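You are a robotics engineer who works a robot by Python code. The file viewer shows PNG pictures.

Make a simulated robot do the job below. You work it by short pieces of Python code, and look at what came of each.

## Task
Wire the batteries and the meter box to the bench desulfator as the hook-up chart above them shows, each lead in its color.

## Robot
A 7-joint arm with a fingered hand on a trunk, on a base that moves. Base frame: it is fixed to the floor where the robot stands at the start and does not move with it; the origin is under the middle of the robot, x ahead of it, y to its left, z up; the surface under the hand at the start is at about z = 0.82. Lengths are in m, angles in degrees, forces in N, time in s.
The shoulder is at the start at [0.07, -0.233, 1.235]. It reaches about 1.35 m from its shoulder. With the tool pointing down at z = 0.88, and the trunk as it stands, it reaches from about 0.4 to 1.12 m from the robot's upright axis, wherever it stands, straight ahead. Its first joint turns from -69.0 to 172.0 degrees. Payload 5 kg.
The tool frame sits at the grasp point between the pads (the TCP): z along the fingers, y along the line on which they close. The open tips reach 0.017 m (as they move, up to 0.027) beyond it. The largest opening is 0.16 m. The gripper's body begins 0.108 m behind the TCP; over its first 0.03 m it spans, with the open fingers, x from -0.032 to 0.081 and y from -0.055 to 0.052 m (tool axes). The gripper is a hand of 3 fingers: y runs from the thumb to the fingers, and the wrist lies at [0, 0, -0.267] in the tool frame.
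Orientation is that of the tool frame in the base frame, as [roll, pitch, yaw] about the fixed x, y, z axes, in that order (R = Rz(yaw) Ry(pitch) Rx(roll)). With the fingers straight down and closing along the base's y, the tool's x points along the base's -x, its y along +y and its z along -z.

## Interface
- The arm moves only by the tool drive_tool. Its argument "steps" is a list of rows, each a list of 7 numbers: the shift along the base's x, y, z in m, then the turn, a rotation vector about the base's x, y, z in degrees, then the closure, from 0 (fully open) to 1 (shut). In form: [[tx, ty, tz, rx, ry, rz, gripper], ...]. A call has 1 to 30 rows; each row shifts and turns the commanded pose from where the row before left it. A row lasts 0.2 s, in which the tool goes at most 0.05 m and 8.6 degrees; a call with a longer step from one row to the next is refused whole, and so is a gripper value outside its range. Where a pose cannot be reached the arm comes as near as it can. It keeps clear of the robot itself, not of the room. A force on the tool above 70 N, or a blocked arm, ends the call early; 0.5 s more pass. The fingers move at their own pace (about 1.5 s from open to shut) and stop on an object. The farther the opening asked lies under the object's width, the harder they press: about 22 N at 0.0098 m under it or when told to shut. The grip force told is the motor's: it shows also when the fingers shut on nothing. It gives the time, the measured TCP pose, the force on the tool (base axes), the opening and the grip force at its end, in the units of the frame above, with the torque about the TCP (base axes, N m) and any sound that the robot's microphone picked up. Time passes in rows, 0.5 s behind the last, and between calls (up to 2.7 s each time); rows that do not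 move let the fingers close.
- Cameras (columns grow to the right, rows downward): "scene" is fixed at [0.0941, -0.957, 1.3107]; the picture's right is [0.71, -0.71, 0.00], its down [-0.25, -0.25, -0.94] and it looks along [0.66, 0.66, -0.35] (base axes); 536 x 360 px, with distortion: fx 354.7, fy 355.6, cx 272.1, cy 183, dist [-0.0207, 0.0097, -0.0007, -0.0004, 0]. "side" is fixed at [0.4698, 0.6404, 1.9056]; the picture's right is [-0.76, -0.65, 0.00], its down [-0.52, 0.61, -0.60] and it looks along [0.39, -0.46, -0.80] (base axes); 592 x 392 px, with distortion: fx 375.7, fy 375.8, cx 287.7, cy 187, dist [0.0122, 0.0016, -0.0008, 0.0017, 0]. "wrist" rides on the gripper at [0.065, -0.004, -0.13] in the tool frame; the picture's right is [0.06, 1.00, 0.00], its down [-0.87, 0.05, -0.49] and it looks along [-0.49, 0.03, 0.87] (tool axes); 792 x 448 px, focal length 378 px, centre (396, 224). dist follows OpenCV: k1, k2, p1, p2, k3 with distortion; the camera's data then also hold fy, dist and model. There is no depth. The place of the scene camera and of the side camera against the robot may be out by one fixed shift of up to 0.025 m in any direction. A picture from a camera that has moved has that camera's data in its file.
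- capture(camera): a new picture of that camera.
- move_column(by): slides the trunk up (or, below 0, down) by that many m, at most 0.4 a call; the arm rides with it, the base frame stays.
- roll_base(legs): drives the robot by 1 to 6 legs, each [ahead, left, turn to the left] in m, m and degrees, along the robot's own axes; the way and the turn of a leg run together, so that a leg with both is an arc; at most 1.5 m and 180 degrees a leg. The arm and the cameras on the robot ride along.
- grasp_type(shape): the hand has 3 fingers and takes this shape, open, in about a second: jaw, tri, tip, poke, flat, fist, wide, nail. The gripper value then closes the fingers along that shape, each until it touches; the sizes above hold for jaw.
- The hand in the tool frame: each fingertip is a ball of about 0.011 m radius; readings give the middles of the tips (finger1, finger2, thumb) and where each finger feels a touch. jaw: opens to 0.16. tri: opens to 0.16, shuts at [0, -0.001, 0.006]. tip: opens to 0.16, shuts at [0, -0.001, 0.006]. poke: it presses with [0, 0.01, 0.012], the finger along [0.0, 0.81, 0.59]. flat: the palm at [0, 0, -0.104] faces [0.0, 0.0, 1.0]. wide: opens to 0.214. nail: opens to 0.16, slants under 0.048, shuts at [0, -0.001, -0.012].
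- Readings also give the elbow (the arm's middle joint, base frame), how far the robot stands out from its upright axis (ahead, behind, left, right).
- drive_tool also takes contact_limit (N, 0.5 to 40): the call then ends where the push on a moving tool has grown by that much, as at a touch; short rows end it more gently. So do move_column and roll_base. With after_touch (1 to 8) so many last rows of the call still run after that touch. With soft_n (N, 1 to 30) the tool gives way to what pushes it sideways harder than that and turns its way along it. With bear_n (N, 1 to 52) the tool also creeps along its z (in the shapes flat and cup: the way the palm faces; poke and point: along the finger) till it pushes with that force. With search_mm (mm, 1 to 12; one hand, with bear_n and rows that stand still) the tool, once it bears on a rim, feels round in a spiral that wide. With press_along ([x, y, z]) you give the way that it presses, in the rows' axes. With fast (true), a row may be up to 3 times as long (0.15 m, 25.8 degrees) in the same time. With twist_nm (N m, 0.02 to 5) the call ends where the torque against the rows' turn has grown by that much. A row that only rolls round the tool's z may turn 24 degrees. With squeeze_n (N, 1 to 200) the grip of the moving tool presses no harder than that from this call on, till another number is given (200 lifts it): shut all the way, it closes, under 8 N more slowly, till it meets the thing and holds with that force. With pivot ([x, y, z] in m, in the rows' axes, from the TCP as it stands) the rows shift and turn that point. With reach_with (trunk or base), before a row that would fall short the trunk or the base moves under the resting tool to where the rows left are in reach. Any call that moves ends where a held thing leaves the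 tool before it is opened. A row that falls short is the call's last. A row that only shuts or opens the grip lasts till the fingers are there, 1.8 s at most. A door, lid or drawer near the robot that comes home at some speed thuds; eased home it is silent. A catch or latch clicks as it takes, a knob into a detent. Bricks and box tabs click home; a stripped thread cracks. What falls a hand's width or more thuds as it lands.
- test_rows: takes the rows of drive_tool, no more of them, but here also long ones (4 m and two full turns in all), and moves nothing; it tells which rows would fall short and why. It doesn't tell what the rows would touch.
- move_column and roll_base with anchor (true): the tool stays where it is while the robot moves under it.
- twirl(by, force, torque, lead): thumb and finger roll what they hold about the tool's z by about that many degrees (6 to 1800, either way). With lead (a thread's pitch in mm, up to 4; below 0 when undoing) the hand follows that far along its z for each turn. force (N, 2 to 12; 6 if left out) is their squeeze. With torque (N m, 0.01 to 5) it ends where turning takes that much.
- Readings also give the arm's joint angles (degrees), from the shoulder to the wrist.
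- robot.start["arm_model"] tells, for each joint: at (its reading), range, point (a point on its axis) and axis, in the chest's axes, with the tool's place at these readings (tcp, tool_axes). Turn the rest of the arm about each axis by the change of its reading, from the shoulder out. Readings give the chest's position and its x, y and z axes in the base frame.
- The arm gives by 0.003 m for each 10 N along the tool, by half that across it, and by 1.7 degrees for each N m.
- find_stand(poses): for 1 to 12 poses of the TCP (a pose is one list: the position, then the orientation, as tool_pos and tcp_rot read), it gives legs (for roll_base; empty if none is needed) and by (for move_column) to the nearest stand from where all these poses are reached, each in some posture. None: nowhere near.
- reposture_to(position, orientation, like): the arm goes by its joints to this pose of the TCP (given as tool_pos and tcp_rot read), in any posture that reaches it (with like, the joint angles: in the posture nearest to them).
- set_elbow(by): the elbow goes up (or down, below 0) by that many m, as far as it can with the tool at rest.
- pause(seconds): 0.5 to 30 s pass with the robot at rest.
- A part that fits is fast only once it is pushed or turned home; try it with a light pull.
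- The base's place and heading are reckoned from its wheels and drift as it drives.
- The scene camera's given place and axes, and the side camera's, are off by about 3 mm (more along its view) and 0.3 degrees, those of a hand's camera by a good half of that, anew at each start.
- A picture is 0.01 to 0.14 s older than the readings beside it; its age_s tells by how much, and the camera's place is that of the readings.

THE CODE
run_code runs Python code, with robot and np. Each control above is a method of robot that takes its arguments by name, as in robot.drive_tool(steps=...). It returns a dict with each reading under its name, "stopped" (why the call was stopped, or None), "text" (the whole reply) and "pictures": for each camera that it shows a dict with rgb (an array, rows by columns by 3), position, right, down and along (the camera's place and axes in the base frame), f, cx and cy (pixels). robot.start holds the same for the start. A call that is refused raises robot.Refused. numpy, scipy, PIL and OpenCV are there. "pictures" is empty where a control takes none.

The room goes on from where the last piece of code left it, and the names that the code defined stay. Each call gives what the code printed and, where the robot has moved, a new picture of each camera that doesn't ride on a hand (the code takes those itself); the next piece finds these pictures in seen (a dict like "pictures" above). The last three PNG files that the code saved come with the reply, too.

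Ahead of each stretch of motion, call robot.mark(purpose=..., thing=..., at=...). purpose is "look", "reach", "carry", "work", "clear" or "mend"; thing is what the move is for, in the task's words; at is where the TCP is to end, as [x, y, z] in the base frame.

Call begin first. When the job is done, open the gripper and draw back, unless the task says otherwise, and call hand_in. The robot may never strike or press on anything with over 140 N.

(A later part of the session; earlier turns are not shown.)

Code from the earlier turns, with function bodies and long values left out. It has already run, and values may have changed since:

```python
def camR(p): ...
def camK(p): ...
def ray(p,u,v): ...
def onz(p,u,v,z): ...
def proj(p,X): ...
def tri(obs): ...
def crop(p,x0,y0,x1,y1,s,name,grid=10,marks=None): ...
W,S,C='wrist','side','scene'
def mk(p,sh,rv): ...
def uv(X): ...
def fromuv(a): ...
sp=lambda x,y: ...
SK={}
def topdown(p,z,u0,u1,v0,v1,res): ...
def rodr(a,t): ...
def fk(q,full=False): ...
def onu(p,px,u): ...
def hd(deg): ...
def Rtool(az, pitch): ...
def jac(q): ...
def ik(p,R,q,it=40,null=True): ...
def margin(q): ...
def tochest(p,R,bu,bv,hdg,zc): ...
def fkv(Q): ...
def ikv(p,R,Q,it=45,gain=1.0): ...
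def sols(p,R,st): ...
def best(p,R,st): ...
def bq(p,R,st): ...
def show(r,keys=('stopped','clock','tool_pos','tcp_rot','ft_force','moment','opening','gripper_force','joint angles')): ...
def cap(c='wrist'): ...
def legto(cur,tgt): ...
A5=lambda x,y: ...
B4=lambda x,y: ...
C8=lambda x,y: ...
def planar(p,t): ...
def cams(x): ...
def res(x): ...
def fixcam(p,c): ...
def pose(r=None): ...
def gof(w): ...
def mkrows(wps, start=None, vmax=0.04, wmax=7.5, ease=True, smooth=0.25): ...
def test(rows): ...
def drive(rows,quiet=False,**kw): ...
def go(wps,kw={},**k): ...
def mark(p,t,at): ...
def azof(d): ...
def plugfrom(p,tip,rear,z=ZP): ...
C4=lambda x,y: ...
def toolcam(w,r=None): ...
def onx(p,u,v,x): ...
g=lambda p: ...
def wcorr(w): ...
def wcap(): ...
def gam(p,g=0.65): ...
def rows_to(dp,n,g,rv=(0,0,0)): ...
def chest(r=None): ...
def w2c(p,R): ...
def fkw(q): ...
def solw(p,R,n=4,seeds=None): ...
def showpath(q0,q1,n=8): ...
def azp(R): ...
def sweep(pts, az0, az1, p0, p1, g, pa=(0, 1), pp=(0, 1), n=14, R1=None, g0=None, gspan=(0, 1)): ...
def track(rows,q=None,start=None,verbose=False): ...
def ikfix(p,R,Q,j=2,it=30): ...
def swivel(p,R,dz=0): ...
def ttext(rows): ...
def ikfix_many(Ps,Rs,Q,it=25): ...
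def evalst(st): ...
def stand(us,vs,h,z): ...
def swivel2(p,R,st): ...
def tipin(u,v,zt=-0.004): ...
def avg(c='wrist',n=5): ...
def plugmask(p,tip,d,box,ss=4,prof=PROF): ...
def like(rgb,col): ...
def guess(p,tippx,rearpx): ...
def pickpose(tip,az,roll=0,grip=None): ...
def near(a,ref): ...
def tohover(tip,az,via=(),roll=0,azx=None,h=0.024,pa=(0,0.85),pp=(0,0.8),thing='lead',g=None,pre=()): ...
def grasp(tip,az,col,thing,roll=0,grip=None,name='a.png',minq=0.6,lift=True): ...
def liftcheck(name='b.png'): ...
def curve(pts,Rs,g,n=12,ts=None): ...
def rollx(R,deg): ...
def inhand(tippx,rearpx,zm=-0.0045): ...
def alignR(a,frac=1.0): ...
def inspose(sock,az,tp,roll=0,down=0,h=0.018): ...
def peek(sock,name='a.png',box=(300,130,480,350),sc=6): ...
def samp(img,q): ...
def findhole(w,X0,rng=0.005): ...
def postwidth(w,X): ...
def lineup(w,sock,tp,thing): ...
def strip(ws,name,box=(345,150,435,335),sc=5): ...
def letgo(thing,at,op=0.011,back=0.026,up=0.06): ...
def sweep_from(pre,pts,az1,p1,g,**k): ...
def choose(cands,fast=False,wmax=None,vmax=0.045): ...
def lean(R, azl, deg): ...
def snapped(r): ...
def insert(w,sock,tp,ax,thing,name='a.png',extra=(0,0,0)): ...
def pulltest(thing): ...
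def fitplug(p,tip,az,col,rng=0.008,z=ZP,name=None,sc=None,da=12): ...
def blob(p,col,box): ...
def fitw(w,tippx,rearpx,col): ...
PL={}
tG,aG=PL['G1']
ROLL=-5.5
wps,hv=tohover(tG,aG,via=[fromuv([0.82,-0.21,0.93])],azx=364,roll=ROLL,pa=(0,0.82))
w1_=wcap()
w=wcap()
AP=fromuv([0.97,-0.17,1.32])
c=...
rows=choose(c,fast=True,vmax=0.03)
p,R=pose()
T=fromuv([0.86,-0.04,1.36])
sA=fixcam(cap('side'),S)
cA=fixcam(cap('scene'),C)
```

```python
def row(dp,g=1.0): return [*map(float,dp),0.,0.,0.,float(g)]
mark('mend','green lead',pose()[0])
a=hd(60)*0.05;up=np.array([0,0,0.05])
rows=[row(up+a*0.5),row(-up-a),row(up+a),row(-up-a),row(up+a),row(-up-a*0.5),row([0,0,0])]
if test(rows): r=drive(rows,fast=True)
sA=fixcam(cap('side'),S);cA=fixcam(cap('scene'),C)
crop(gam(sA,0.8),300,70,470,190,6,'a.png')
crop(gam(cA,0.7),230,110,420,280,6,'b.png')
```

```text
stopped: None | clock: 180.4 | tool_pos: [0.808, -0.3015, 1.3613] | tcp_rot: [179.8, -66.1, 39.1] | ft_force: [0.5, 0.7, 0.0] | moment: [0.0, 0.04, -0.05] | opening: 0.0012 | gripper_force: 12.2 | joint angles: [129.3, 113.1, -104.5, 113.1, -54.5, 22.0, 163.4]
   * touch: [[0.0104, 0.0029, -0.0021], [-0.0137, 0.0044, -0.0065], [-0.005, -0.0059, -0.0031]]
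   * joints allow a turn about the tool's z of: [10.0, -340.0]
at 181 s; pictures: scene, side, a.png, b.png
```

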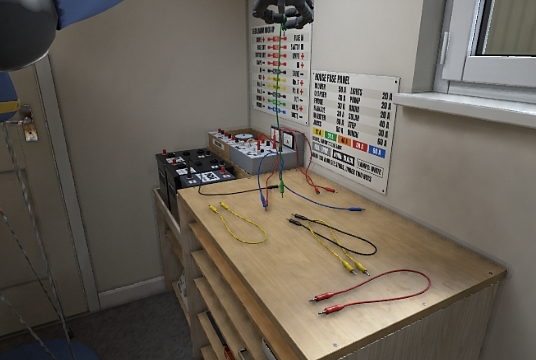

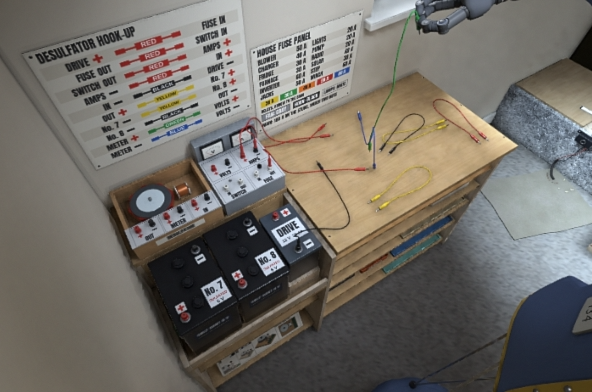

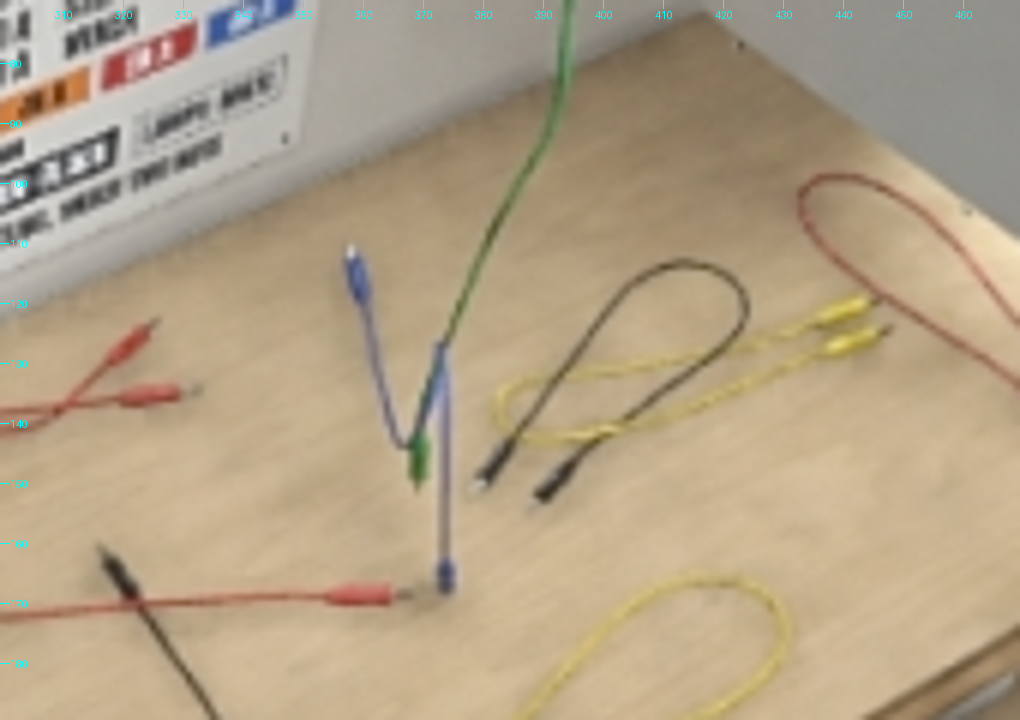

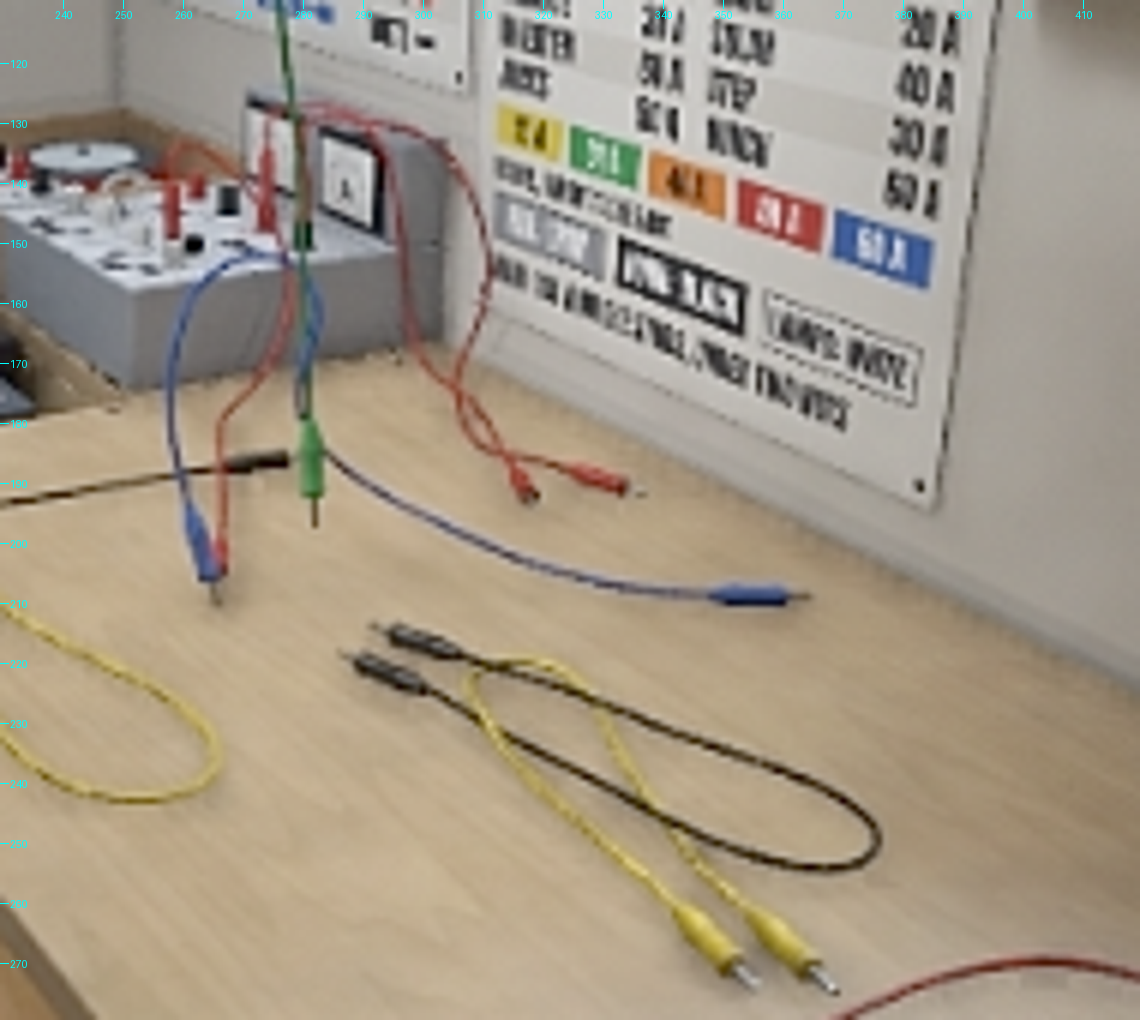

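```python
import inspect
print(pose())
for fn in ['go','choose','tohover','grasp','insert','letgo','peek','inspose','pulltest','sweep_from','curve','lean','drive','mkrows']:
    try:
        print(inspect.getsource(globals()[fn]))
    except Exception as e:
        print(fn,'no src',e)
S1=avg('scene',3); C1=avg('side',3)
print(type(S1), S1.keys() if isinstance(S1,dict) else '')
```

```text
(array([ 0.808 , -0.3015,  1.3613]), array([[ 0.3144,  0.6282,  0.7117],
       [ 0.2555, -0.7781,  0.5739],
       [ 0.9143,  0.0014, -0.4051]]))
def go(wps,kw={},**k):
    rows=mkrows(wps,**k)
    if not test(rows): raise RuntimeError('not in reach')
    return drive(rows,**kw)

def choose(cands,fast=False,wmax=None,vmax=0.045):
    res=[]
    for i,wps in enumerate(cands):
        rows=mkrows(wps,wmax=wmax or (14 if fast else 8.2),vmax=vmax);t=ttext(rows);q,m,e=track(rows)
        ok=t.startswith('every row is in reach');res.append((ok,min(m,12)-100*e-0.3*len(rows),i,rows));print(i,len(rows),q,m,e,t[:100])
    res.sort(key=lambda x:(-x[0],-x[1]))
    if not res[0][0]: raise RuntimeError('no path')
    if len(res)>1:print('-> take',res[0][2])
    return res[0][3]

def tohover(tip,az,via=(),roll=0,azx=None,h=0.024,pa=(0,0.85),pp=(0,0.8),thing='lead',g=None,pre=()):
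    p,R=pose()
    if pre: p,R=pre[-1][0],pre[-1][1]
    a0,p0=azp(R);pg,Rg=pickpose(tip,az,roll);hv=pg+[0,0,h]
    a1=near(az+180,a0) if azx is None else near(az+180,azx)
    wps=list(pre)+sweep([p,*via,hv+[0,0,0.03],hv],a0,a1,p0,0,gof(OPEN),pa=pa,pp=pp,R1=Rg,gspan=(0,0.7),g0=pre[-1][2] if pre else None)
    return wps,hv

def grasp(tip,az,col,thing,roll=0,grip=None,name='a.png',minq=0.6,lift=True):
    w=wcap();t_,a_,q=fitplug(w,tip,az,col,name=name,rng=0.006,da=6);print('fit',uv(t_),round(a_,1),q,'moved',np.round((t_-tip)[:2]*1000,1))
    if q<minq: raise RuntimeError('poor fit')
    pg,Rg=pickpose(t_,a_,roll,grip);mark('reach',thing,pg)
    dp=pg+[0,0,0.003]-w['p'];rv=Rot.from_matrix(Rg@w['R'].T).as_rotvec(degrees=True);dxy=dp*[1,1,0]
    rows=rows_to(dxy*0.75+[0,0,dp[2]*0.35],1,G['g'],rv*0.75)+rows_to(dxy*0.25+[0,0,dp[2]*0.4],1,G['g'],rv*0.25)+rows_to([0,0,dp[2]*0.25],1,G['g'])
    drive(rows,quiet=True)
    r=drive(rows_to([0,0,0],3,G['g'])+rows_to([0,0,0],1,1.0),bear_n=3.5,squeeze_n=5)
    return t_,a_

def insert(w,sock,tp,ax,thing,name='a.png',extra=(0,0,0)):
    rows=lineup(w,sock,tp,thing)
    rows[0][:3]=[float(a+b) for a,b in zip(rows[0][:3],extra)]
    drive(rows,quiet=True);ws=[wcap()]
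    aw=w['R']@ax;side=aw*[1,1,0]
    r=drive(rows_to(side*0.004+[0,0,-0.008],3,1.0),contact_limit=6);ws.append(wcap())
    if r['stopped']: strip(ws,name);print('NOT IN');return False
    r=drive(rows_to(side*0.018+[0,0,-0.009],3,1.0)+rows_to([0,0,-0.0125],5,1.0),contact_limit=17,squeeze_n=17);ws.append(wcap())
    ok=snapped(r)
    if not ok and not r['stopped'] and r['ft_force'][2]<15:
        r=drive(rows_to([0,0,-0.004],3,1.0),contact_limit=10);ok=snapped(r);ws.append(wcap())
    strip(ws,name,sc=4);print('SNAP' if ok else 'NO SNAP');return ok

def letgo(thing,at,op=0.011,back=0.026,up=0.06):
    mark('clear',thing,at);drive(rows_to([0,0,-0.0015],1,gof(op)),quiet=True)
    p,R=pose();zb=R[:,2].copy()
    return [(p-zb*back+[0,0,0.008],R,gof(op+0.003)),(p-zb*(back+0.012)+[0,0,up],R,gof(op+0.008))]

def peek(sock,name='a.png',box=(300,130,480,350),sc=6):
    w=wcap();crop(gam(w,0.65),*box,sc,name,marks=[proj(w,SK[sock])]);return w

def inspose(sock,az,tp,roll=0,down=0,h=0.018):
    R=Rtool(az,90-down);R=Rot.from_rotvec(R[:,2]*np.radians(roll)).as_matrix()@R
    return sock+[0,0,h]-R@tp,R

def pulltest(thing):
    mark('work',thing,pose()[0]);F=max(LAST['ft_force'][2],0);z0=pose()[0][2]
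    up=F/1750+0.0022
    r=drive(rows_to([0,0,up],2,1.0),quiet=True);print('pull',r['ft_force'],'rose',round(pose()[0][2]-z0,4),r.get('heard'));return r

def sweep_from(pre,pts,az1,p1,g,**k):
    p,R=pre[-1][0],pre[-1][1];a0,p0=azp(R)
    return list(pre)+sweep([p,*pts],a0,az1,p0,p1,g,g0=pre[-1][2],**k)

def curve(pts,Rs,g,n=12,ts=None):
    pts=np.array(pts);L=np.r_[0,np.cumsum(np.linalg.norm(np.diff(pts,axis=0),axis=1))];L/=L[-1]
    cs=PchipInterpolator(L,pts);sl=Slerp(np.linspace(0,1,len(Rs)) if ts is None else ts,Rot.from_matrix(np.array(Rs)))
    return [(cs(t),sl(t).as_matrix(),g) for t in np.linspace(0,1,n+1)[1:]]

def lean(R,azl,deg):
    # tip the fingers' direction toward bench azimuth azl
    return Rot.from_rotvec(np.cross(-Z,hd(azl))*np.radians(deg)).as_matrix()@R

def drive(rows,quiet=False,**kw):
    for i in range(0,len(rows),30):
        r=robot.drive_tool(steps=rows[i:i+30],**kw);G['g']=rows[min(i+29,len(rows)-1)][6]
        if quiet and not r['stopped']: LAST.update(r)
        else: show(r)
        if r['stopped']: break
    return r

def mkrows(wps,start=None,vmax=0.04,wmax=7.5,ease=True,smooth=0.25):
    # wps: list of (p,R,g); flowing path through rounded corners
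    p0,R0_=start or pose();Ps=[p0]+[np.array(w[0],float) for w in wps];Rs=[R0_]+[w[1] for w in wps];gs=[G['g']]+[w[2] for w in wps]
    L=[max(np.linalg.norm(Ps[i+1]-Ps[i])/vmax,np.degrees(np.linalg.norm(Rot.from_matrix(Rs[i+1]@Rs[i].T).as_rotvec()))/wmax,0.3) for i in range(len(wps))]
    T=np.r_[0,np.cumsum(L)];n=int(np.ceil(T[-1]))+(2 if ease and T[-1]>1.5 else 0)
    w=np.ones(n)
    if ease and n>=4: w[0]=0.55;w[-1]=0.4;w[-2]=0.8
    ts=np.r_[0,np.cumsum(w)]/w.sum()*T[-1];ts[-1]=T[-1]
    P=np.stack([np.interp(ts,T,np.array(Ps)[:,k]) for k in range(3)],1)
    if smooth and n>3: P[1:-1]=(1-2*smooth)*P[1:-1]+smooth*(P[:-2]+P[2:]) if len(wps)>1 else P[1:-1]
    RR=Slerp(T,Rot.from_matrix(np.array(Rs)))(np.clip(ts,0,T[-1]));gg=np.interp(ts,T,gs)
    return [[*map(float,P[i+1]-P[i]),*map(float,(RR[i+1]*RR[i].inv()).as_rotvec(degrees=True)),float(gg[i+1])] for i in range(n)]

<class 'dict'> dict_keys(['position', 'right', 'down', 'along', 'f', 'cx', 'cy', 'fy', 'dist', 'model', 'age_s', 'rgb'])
at 181 s; pictures: none, as the robot has not moved
```

```python
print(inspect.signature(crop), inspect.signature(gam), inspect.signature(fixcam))
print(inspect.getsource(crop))
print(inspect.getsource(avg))
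p,R=pose()
print(proj(S1,p),proj(S1,p-[0,0,0.5]),proj(C1,p),proj(C1,p-[0,0,0.5]))
crop(gam(S1,0.7),0,0,536,360,2,'a.png')
crop(gam(C1,0.7),0,0,592,392,2,'b.png')
w=wcap();crop(gam(w,0.7),0,0,792,448,1.5,'c.png')
```

```text
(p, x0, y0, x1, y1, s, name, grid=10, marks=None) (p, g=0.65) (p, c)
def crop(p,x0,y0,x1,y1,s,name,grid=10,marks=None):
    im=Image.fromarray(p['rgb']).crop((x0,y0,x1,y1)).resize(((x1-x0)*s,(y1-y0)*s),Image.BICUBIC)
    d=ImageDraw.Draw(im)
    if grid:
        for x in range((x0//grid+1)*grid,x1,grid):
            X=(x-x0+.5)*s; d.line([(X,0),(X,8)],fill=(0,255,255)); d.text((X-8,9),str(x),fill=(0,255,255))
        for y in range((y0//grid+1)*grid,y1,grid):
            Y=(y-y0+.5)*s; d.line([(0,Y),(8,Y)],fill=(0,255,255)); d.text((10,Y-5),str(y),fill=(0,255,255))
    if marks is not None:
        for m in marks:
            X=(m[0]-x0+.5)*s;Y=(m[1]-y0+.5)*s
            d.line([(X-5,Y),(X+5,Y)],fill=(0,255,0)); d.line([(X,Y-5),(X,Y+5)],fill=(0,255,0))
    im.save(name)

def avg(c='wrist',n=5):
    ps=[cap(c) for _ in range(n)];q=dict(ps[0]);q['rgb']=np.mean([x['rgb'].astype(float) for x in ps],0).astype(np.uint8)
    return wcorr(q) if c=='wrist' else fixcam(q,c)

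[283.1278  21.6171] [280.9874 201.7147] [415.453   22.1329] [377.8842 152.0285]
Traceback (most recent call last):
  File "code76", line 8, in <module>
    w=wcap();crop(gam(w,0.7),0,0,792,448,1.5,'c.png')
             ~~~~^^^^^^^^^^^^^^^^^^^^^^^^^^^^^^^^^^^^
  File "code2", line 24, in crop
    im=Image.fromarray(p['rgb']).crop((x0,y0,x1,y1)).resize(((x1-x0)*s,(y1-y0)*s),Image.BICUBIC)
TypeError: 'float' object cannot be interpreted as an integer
at 181 s; pictures: a.png, b.png
```

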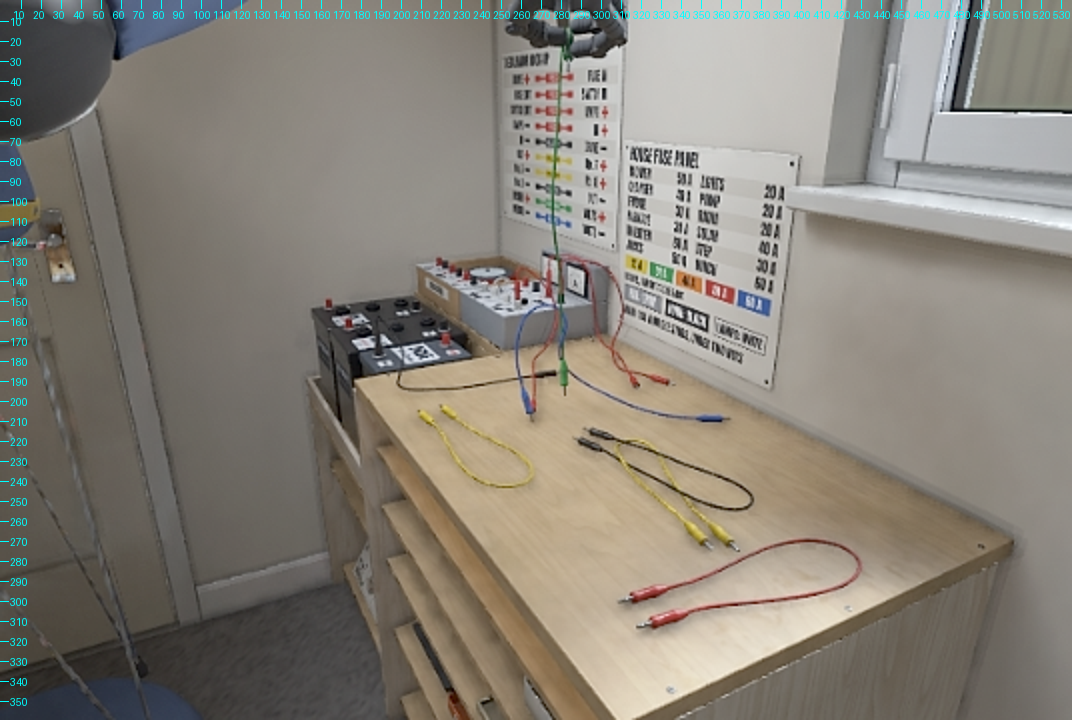

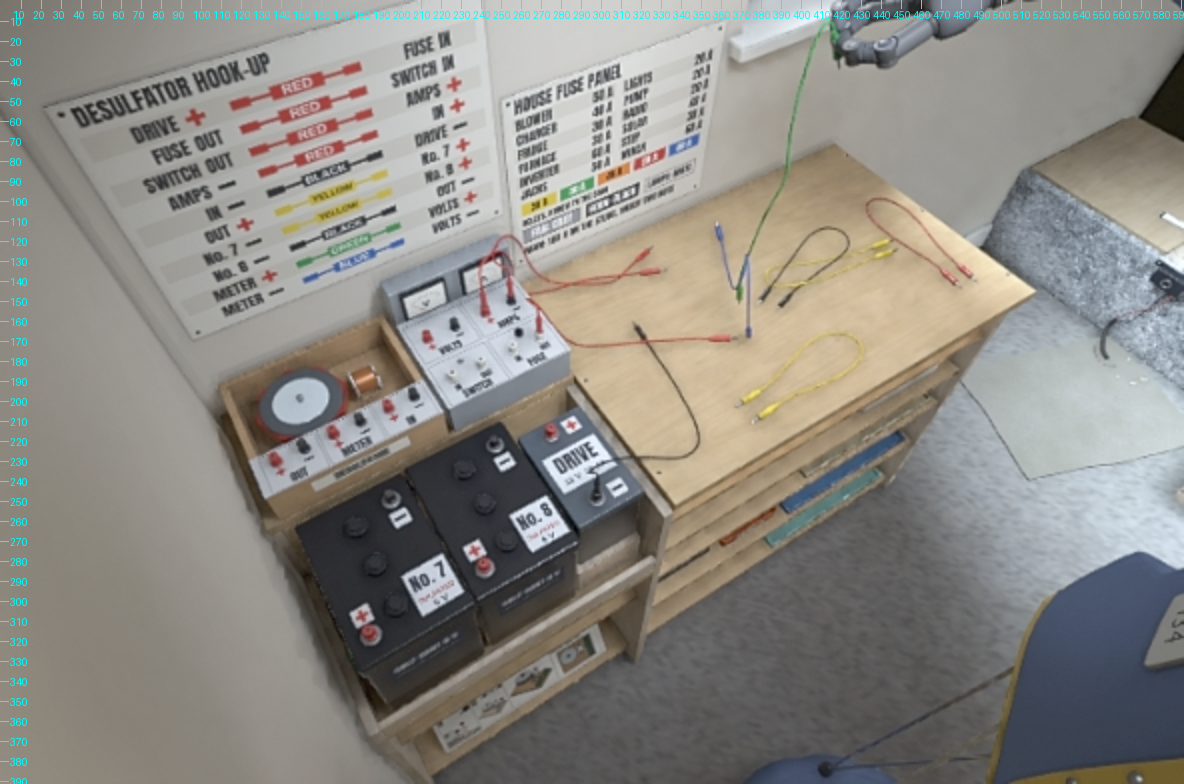

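```python
S1=avg('scene',8); C1=avg('side',8)
crop(gam(S1,0.8),245,135,325,220,11,'a.png')
crop(gam(C1,0.8),345,105,400,175,13,'b.png')
w=avg('wrist',3);crop(gam(w,0.7),0,0,792,448,1,'c.png',grid=50)
```

```text
at 181 s; pictures: a.png, b.png, c.png
```

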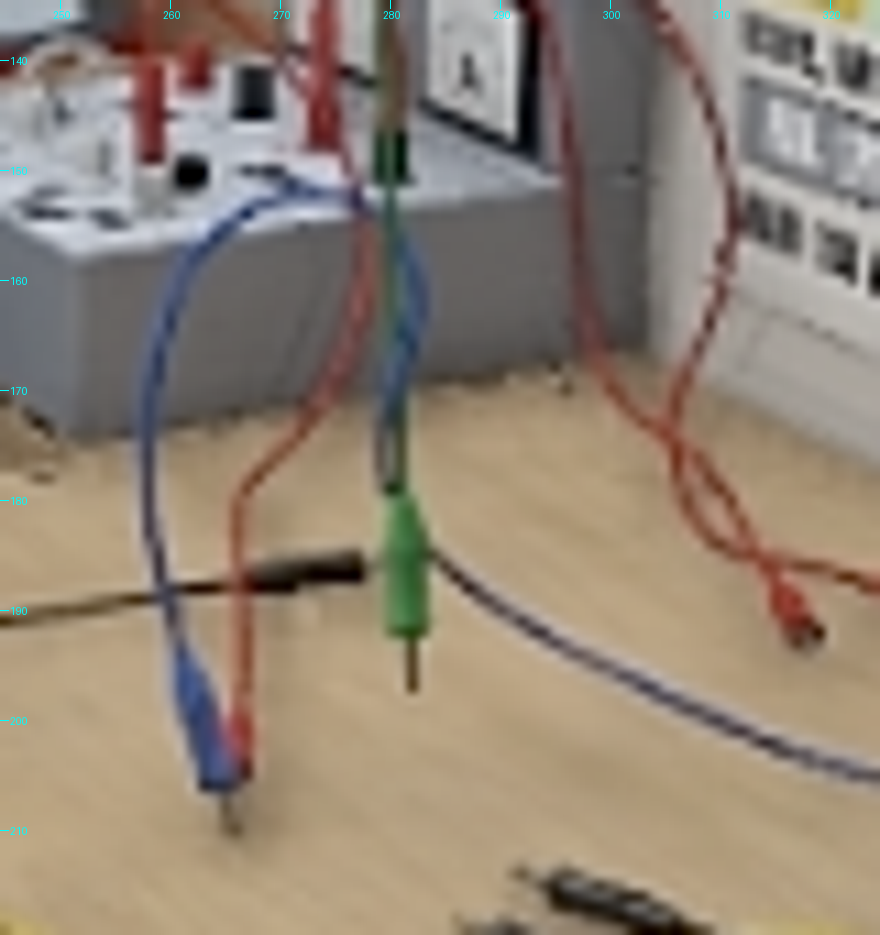

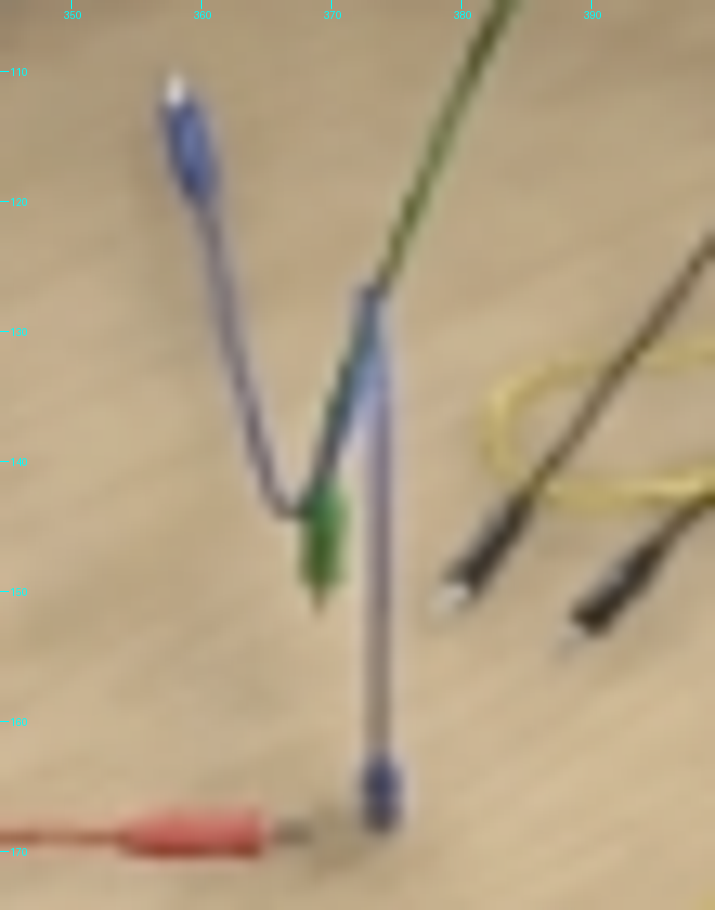

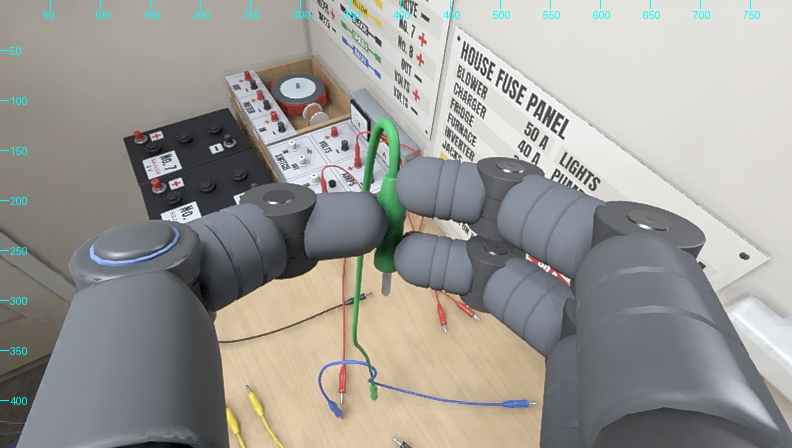

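```python
import linecache
a=hd(60)*0.05;up=np.array([0,0,0.05]);s=np.array([0,0,0.03])
rows=[row(up+a*0.5+s),row(-up-a),row(up+a+s),row(-up-a),row(up+a+s),row(-up-a*0.5),row([0,0,0])]
mark('mend','green lead',pose()[0]+3*s)
if test(rows): r=drive(rows,fast=True)
sA=fixcam(cap('side'),S);cA=fixcam(cap('scene'),C)
crop(gam(sA,0.8),300,70,470,190,6,'a.png')
crop(gam(cA,0.7),230,90,420,260,6,'b.png')
```

```text
stopped: None | clock: 182.5 | tool_pos: [0.8076, -0.3026, 1.451] | tcp_rot: [179.9, -66.0, 39.1] | ft_force: [0.1, 0.6, -0.2] | moment: [0.0, 0.01, 0.02] | opening: 0.0011 | gripper_force: 12.4 | joint angles: [130.8, 108.7, -96.2, 111.7, -61.4, 23.7, 168.3]
   * touch: [[0.0096, 0.0025, -0.0032], [-0.0143, 0.004, -0.0063], [-0.0039, -0.0062, -0.0036]]
   * joints allow a turn about the tool's z of: [0.0, -340.0]
at 184 s; pictures: scene, side, a.png, b.png
```

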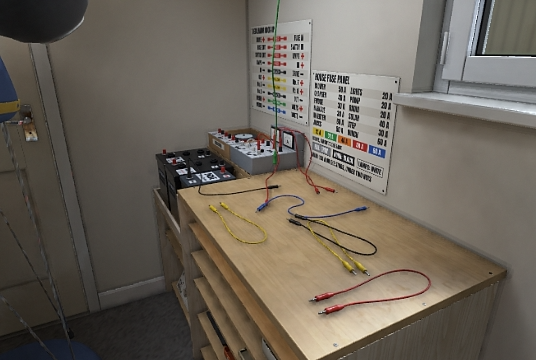

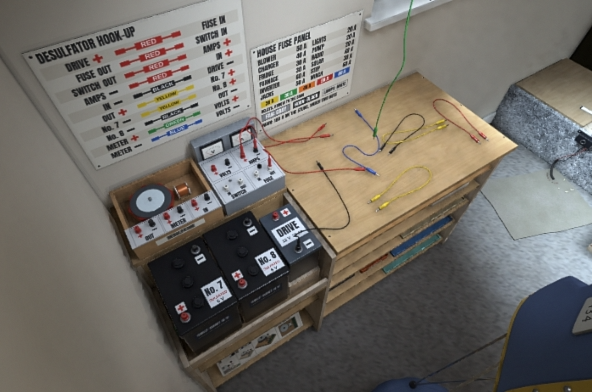

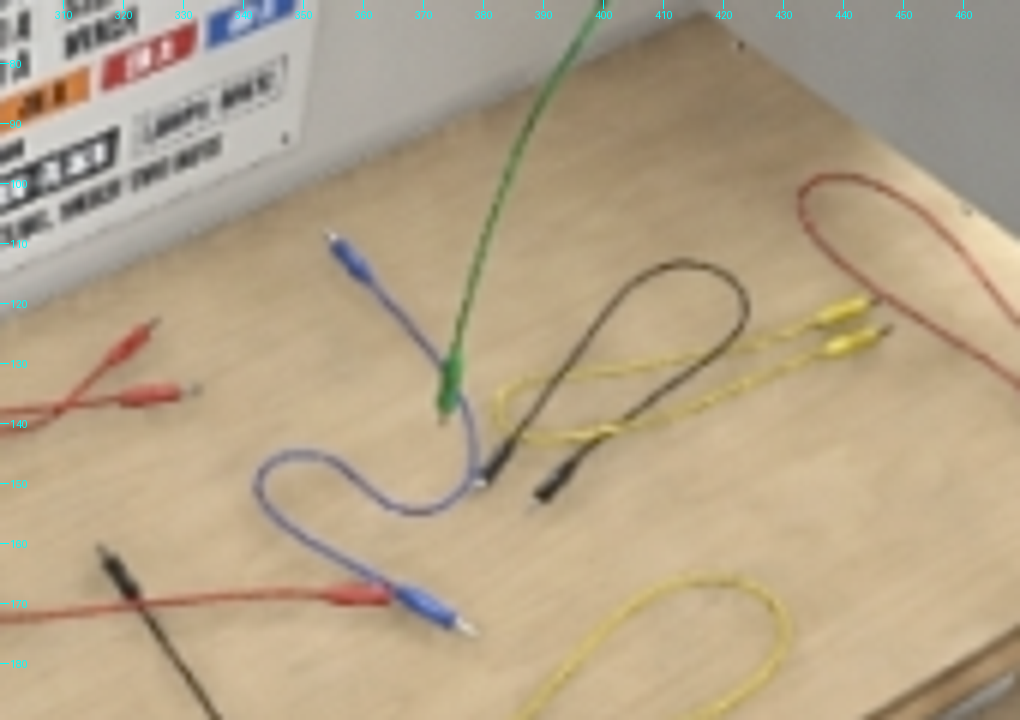

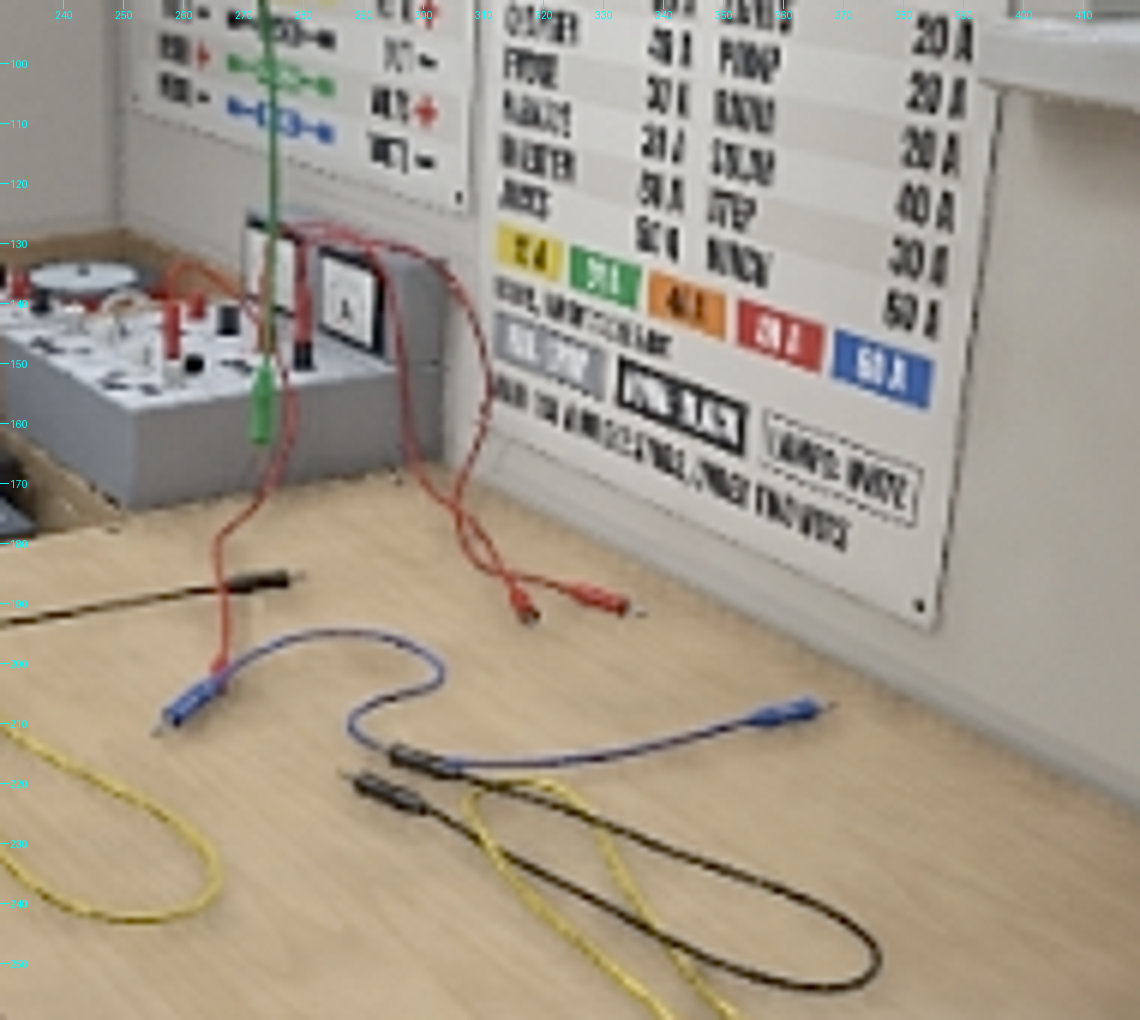

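```python
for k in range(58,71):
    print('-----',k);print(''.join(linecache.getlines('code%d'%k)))
w=wcap();crop(gam(w,0.65),300,100,480,440,3,'a.png')
```

```text
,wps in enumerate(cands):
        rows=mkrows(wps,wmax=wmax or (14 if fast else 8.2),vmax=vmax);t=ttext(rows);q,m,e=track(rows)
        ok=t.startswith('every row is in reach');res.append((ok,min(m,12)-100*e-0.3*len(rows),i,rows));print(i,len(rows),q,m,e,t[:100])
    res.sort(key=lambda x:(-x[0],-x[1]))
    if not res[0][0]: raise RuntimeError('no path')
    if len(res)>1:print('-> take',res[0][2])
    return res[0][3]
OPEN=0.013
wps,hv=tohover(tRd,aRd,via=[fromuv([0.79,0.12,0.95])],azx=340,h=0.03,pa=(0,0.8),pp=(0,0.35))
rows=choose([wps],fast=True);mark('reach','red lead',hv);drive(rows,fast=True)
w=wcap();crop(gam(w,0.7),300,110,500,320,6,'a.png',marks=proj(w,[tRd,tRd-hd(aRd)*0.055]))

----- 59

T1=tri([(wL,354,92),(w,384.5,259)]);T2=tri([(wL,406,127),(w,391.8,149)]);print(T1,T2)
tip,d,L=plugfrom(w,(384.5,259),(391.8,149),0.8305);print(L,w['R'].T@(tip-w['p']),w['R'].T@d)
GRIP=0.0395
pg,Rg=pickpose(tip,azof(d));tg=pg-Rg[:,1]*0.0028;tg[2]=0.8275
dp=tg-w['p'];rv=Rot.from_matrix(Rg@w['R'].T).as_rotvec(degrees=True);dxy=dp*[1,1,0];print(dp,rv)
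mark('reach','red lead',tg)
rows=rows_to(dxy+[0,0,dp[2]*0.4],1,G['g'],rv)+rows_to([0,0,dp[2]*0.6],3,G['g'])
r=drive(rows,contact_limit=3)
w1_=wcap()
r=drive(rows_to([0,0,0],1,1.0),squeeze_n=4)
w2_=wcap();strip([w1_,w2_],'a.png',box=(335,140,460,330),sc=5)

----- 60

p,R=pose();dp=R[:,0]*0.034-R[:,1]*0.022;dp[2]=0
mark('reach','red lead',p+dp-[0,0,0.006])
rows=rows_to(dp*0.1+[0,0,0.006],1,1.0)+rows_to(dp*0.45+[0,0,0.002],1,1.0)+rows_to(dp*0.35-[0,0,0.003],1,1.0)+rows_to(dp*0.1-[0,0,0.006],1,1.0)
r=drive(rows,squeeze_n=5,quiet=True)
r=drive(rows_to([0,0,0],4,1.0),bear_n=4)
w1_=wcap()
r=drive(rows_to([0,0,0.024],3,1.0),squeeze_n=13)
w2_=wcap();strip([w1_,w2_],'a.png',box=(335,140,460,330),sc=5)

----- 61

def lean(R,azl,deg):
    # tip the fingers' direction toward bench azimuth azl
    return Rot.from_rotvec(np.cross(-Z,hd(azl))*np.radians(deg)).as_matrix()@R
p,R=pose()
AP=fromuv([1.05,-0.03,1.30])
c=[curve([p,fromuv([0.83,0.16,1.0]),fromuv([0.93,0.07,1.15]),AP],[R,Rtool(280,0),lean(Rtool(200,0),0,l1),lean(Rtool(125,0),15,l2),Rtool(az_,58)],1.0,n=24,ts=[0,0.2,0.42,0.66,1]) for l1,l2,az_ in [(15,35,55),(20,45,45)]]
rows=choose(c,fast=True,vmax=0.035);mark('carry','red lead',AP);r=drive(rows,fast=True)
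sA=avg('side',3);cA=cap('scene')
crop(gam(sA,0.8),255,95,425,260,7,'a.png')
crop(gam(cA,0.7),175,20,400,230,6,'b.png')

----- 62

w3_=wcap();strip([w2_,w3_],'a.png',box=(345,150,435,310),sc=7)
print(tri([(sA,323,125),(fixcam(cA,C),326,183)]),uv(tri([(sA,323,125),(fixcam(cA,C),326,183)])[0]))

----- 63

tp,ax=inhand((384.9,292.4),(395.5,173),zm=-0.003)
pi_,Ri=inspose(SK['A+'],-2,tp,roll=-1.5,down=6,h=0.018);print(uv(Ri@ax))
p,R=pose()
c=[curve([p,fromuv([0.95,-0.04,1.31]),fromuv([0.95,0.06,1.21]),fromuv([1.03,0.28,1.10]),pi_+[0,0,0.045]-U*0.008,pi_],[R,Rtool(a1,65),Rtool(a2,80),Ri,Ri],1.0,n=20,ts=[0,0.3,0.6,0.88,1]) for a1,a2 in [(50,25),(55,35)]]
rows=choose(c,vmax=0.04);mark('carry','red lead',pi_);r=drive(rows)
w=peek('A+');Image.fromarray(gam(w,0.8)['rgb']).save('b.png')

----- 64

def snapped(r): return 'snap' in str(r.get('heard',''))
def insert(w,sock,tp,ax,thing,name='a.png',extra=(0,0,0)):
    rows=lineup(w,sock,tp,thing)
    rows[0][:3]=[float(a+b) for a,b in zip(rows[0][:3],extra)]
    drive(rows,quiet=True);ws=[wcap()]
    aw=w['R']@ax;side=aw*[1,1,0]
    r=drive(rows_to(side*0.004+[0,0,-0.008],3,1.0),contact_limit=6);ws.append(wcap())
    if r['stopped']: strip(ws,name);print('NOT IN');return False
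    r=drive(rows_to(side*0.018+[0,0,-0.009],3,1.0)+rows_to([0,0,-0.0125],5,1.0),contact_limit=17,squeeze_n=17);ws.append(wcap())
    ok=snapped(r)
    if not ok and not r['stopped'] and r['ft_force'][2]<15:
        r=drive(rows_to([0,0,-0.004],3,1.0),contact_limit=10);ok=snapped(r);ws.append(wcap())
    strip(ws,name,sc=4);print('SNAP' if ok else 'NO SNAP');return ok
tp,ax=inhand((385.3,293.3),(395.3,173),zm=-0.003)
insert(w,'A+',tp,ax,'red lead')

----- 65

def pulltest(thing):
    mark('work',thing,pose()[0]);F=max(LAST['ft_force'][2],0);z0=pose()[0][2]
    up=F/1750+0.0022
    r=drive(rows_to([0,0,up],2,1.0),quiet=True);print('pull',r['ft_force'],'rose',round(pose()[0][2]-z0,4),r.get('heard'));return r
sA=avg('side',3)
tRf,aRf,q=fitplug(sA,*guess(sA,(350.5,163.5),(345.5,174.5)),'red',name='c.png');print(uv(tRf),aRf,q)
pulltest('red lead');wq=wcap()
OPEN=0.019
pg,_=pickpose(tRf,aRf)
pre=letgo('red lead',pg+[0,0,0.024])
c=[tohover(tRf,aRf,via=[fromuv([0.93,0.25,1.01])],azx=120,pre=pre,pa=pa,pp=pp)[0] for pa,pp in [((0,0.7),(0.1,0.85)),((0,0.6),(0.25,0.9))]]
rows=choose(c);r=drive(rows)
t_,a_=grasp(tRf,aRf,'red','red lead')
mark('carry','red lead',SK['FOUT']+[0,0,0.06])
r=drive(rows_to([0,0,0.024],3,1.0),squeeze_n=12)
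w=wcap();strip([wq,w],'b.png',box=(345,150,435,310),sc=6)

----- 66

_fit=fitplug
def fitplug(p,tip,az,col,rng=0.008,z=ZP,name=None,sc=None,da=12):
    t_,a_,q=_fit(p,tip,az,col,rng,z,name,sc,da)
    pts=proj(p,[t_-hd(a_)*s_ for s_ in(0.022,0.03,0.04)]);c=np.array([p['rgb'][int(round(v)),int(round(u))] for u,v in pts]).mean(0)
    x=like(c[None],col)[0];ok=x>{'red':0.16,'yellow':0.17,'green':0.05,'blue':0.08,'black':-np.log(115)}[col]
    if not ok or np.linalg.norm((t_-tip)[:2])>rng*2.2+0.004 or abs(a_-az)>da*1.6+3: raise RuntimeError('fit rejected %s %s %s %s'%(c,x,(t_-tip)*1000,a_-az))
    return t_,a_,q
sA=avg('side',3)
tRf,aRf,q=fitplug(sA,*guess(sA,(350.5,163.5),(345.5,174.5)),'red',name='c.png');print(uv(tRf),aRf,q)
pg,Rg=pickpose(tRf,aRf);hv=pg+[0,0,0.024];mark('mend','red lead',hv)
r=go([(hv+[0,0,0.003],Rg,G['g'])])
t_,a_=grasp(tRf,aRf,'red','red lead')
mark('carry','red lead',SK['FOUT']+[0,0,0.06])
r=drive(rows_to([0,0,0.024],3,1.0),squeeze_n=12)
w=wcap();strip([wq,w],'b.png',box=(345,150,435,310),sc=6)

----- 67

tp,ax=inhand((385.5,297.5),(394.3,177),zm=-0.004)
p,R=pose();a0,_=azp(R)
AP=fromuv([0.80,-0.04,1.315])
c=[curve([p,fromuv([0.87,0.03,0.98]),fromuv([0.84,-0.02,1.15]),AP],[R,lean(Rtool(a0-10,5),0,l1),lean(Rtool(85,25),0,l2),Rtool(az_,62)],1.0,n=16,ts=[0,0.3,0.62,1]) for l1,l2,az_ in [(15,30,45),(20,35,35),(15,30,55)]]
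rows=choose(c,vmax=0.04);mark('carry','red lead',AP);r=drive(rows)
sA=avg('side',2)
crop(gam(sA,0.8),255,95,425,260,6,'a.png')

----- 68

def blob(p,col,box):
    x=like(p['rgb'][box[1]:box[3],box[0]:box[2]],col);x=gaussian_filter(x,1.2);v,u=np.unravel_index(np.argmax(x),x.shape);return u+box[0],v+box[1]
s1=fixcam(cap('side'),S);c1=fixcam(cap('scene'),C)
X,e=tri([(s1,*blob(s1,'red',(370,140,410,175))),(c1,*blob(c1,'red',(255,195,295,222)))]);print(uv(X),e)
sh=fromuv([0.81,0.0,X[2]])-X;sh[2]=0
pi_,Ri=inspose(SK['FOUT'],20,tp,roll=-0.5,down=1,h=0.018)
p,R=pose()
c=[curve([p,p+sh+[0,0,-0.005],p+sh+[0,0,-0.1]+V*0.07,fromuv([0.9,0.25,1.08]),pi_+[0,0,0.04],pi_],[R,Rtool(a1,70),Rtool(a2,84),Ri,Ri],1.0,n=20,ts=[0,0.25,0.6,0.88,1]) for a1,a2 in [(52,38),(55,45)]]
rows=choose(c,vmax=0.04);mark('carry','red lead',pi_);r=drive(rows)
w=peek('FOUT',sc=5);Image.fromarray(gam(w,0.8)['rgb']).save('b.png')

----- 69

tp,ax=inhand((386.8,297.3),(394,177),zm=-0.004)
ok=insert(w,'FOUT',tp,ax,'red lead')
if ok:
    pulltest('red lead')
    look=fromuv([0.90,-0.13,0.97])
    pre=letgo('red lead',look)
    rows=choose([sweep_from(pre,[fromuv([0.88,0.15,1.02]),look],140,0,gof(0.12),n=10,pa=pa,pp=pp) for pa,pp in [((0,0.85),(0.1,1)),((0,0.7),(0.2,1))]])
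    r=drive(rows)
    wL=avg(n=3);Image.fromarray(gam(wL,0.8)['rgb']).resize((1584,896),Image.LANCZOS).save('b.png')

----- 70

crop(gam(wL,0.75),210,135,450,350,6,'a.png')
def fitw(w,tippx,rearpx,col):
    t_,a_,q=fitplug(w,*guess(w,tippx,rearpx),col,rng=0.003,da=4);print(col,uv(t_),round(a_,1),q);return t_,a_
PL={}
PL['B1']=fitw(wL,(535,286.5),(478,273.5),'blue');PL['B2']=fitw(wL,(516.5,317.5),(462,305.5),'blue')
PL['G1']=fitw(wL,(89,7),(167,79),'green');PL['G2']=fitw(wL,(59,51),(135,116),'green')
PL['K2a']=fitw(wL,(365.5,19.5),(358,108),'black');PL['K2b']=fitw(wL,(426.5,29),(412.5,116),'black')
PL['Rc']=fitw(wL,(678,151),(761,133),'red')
at 185 s; pictures: a.png
```

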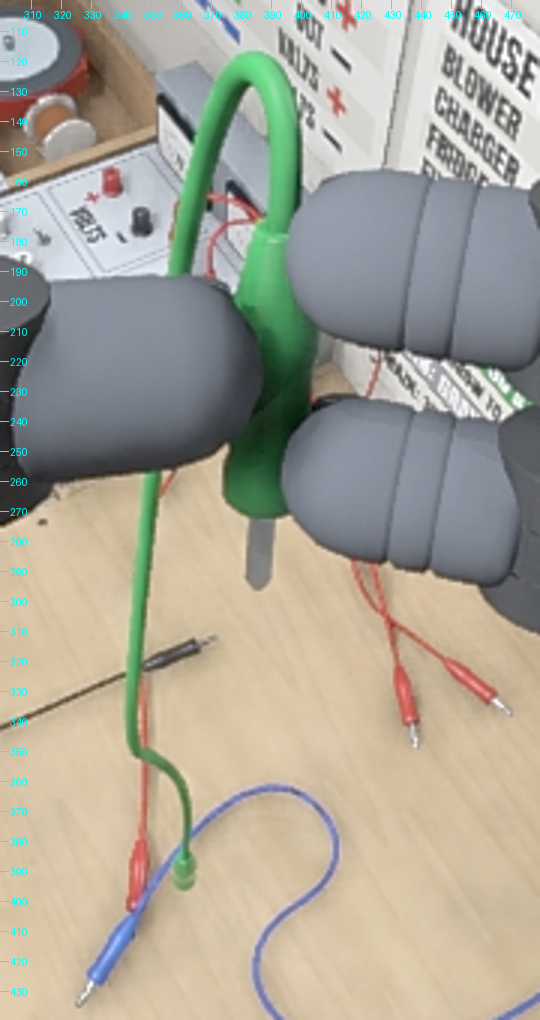

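```python
w=avg('wrist',6);sA=avg('side',6);cA=avg('scene',6)
crop(gam(w,0.9),285,150,365,205,12,'a.png',marks=proj(w,[SK[k] for k in ['SIN','SOUT','V+','V-']]))
crop(gam(sA,0.9),215,155,275,205,16,'b.png',marks=proj(sA,[SK[k] for k in ['SIN','SOUT','V+','V-']]))
crop(gam(cA,0.9),225,130,285,165,16,'c.png',marks=proj(cA,[SK[k] for k in ['SIN','SOUT','V+','V-']]))
X,e=tri([(sA,*blob(sA,'green',(360,125,390,145))),(cA,*blob(cA,'green',(265,150,285,170)))]);print(uv(X),e,uv(pose()[0]))
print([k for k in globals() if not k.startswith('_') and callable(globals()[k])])
```

```text
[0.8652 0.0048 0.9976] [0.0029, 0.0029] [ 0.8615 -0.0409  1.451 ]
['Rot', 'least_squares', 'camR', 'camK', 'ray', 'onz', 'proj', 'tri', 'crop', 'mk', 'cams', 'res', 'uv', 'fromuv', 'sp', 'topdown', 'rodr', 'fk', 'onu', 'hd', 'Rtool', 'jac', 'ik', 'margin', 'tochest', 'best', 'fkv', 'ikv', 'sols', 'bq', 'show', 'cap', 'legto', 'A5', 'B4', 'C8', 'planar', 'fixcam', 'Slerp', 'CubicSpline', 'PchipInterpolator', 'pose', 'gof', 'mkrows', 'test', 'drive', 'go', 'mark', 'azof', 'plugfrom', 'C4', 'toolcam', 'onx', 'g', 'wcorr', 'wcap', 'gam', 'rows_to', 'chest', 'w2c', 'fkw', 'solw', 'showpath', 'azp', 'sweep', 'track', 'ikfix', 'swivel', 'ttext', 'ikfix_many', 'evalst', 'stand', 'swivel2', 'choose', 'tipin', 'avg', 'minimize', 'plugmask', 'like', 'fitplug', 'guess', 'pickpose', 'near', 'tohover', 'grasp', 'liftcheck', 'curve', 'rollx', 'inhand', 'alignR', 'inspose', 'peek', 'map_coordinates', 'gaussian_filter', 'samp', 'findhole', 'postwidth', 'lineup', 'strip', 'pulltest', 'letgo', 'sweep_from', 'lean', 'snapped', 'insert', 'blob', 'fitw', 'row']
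at 185 s; pictures: a.png, b.png, c.png
```

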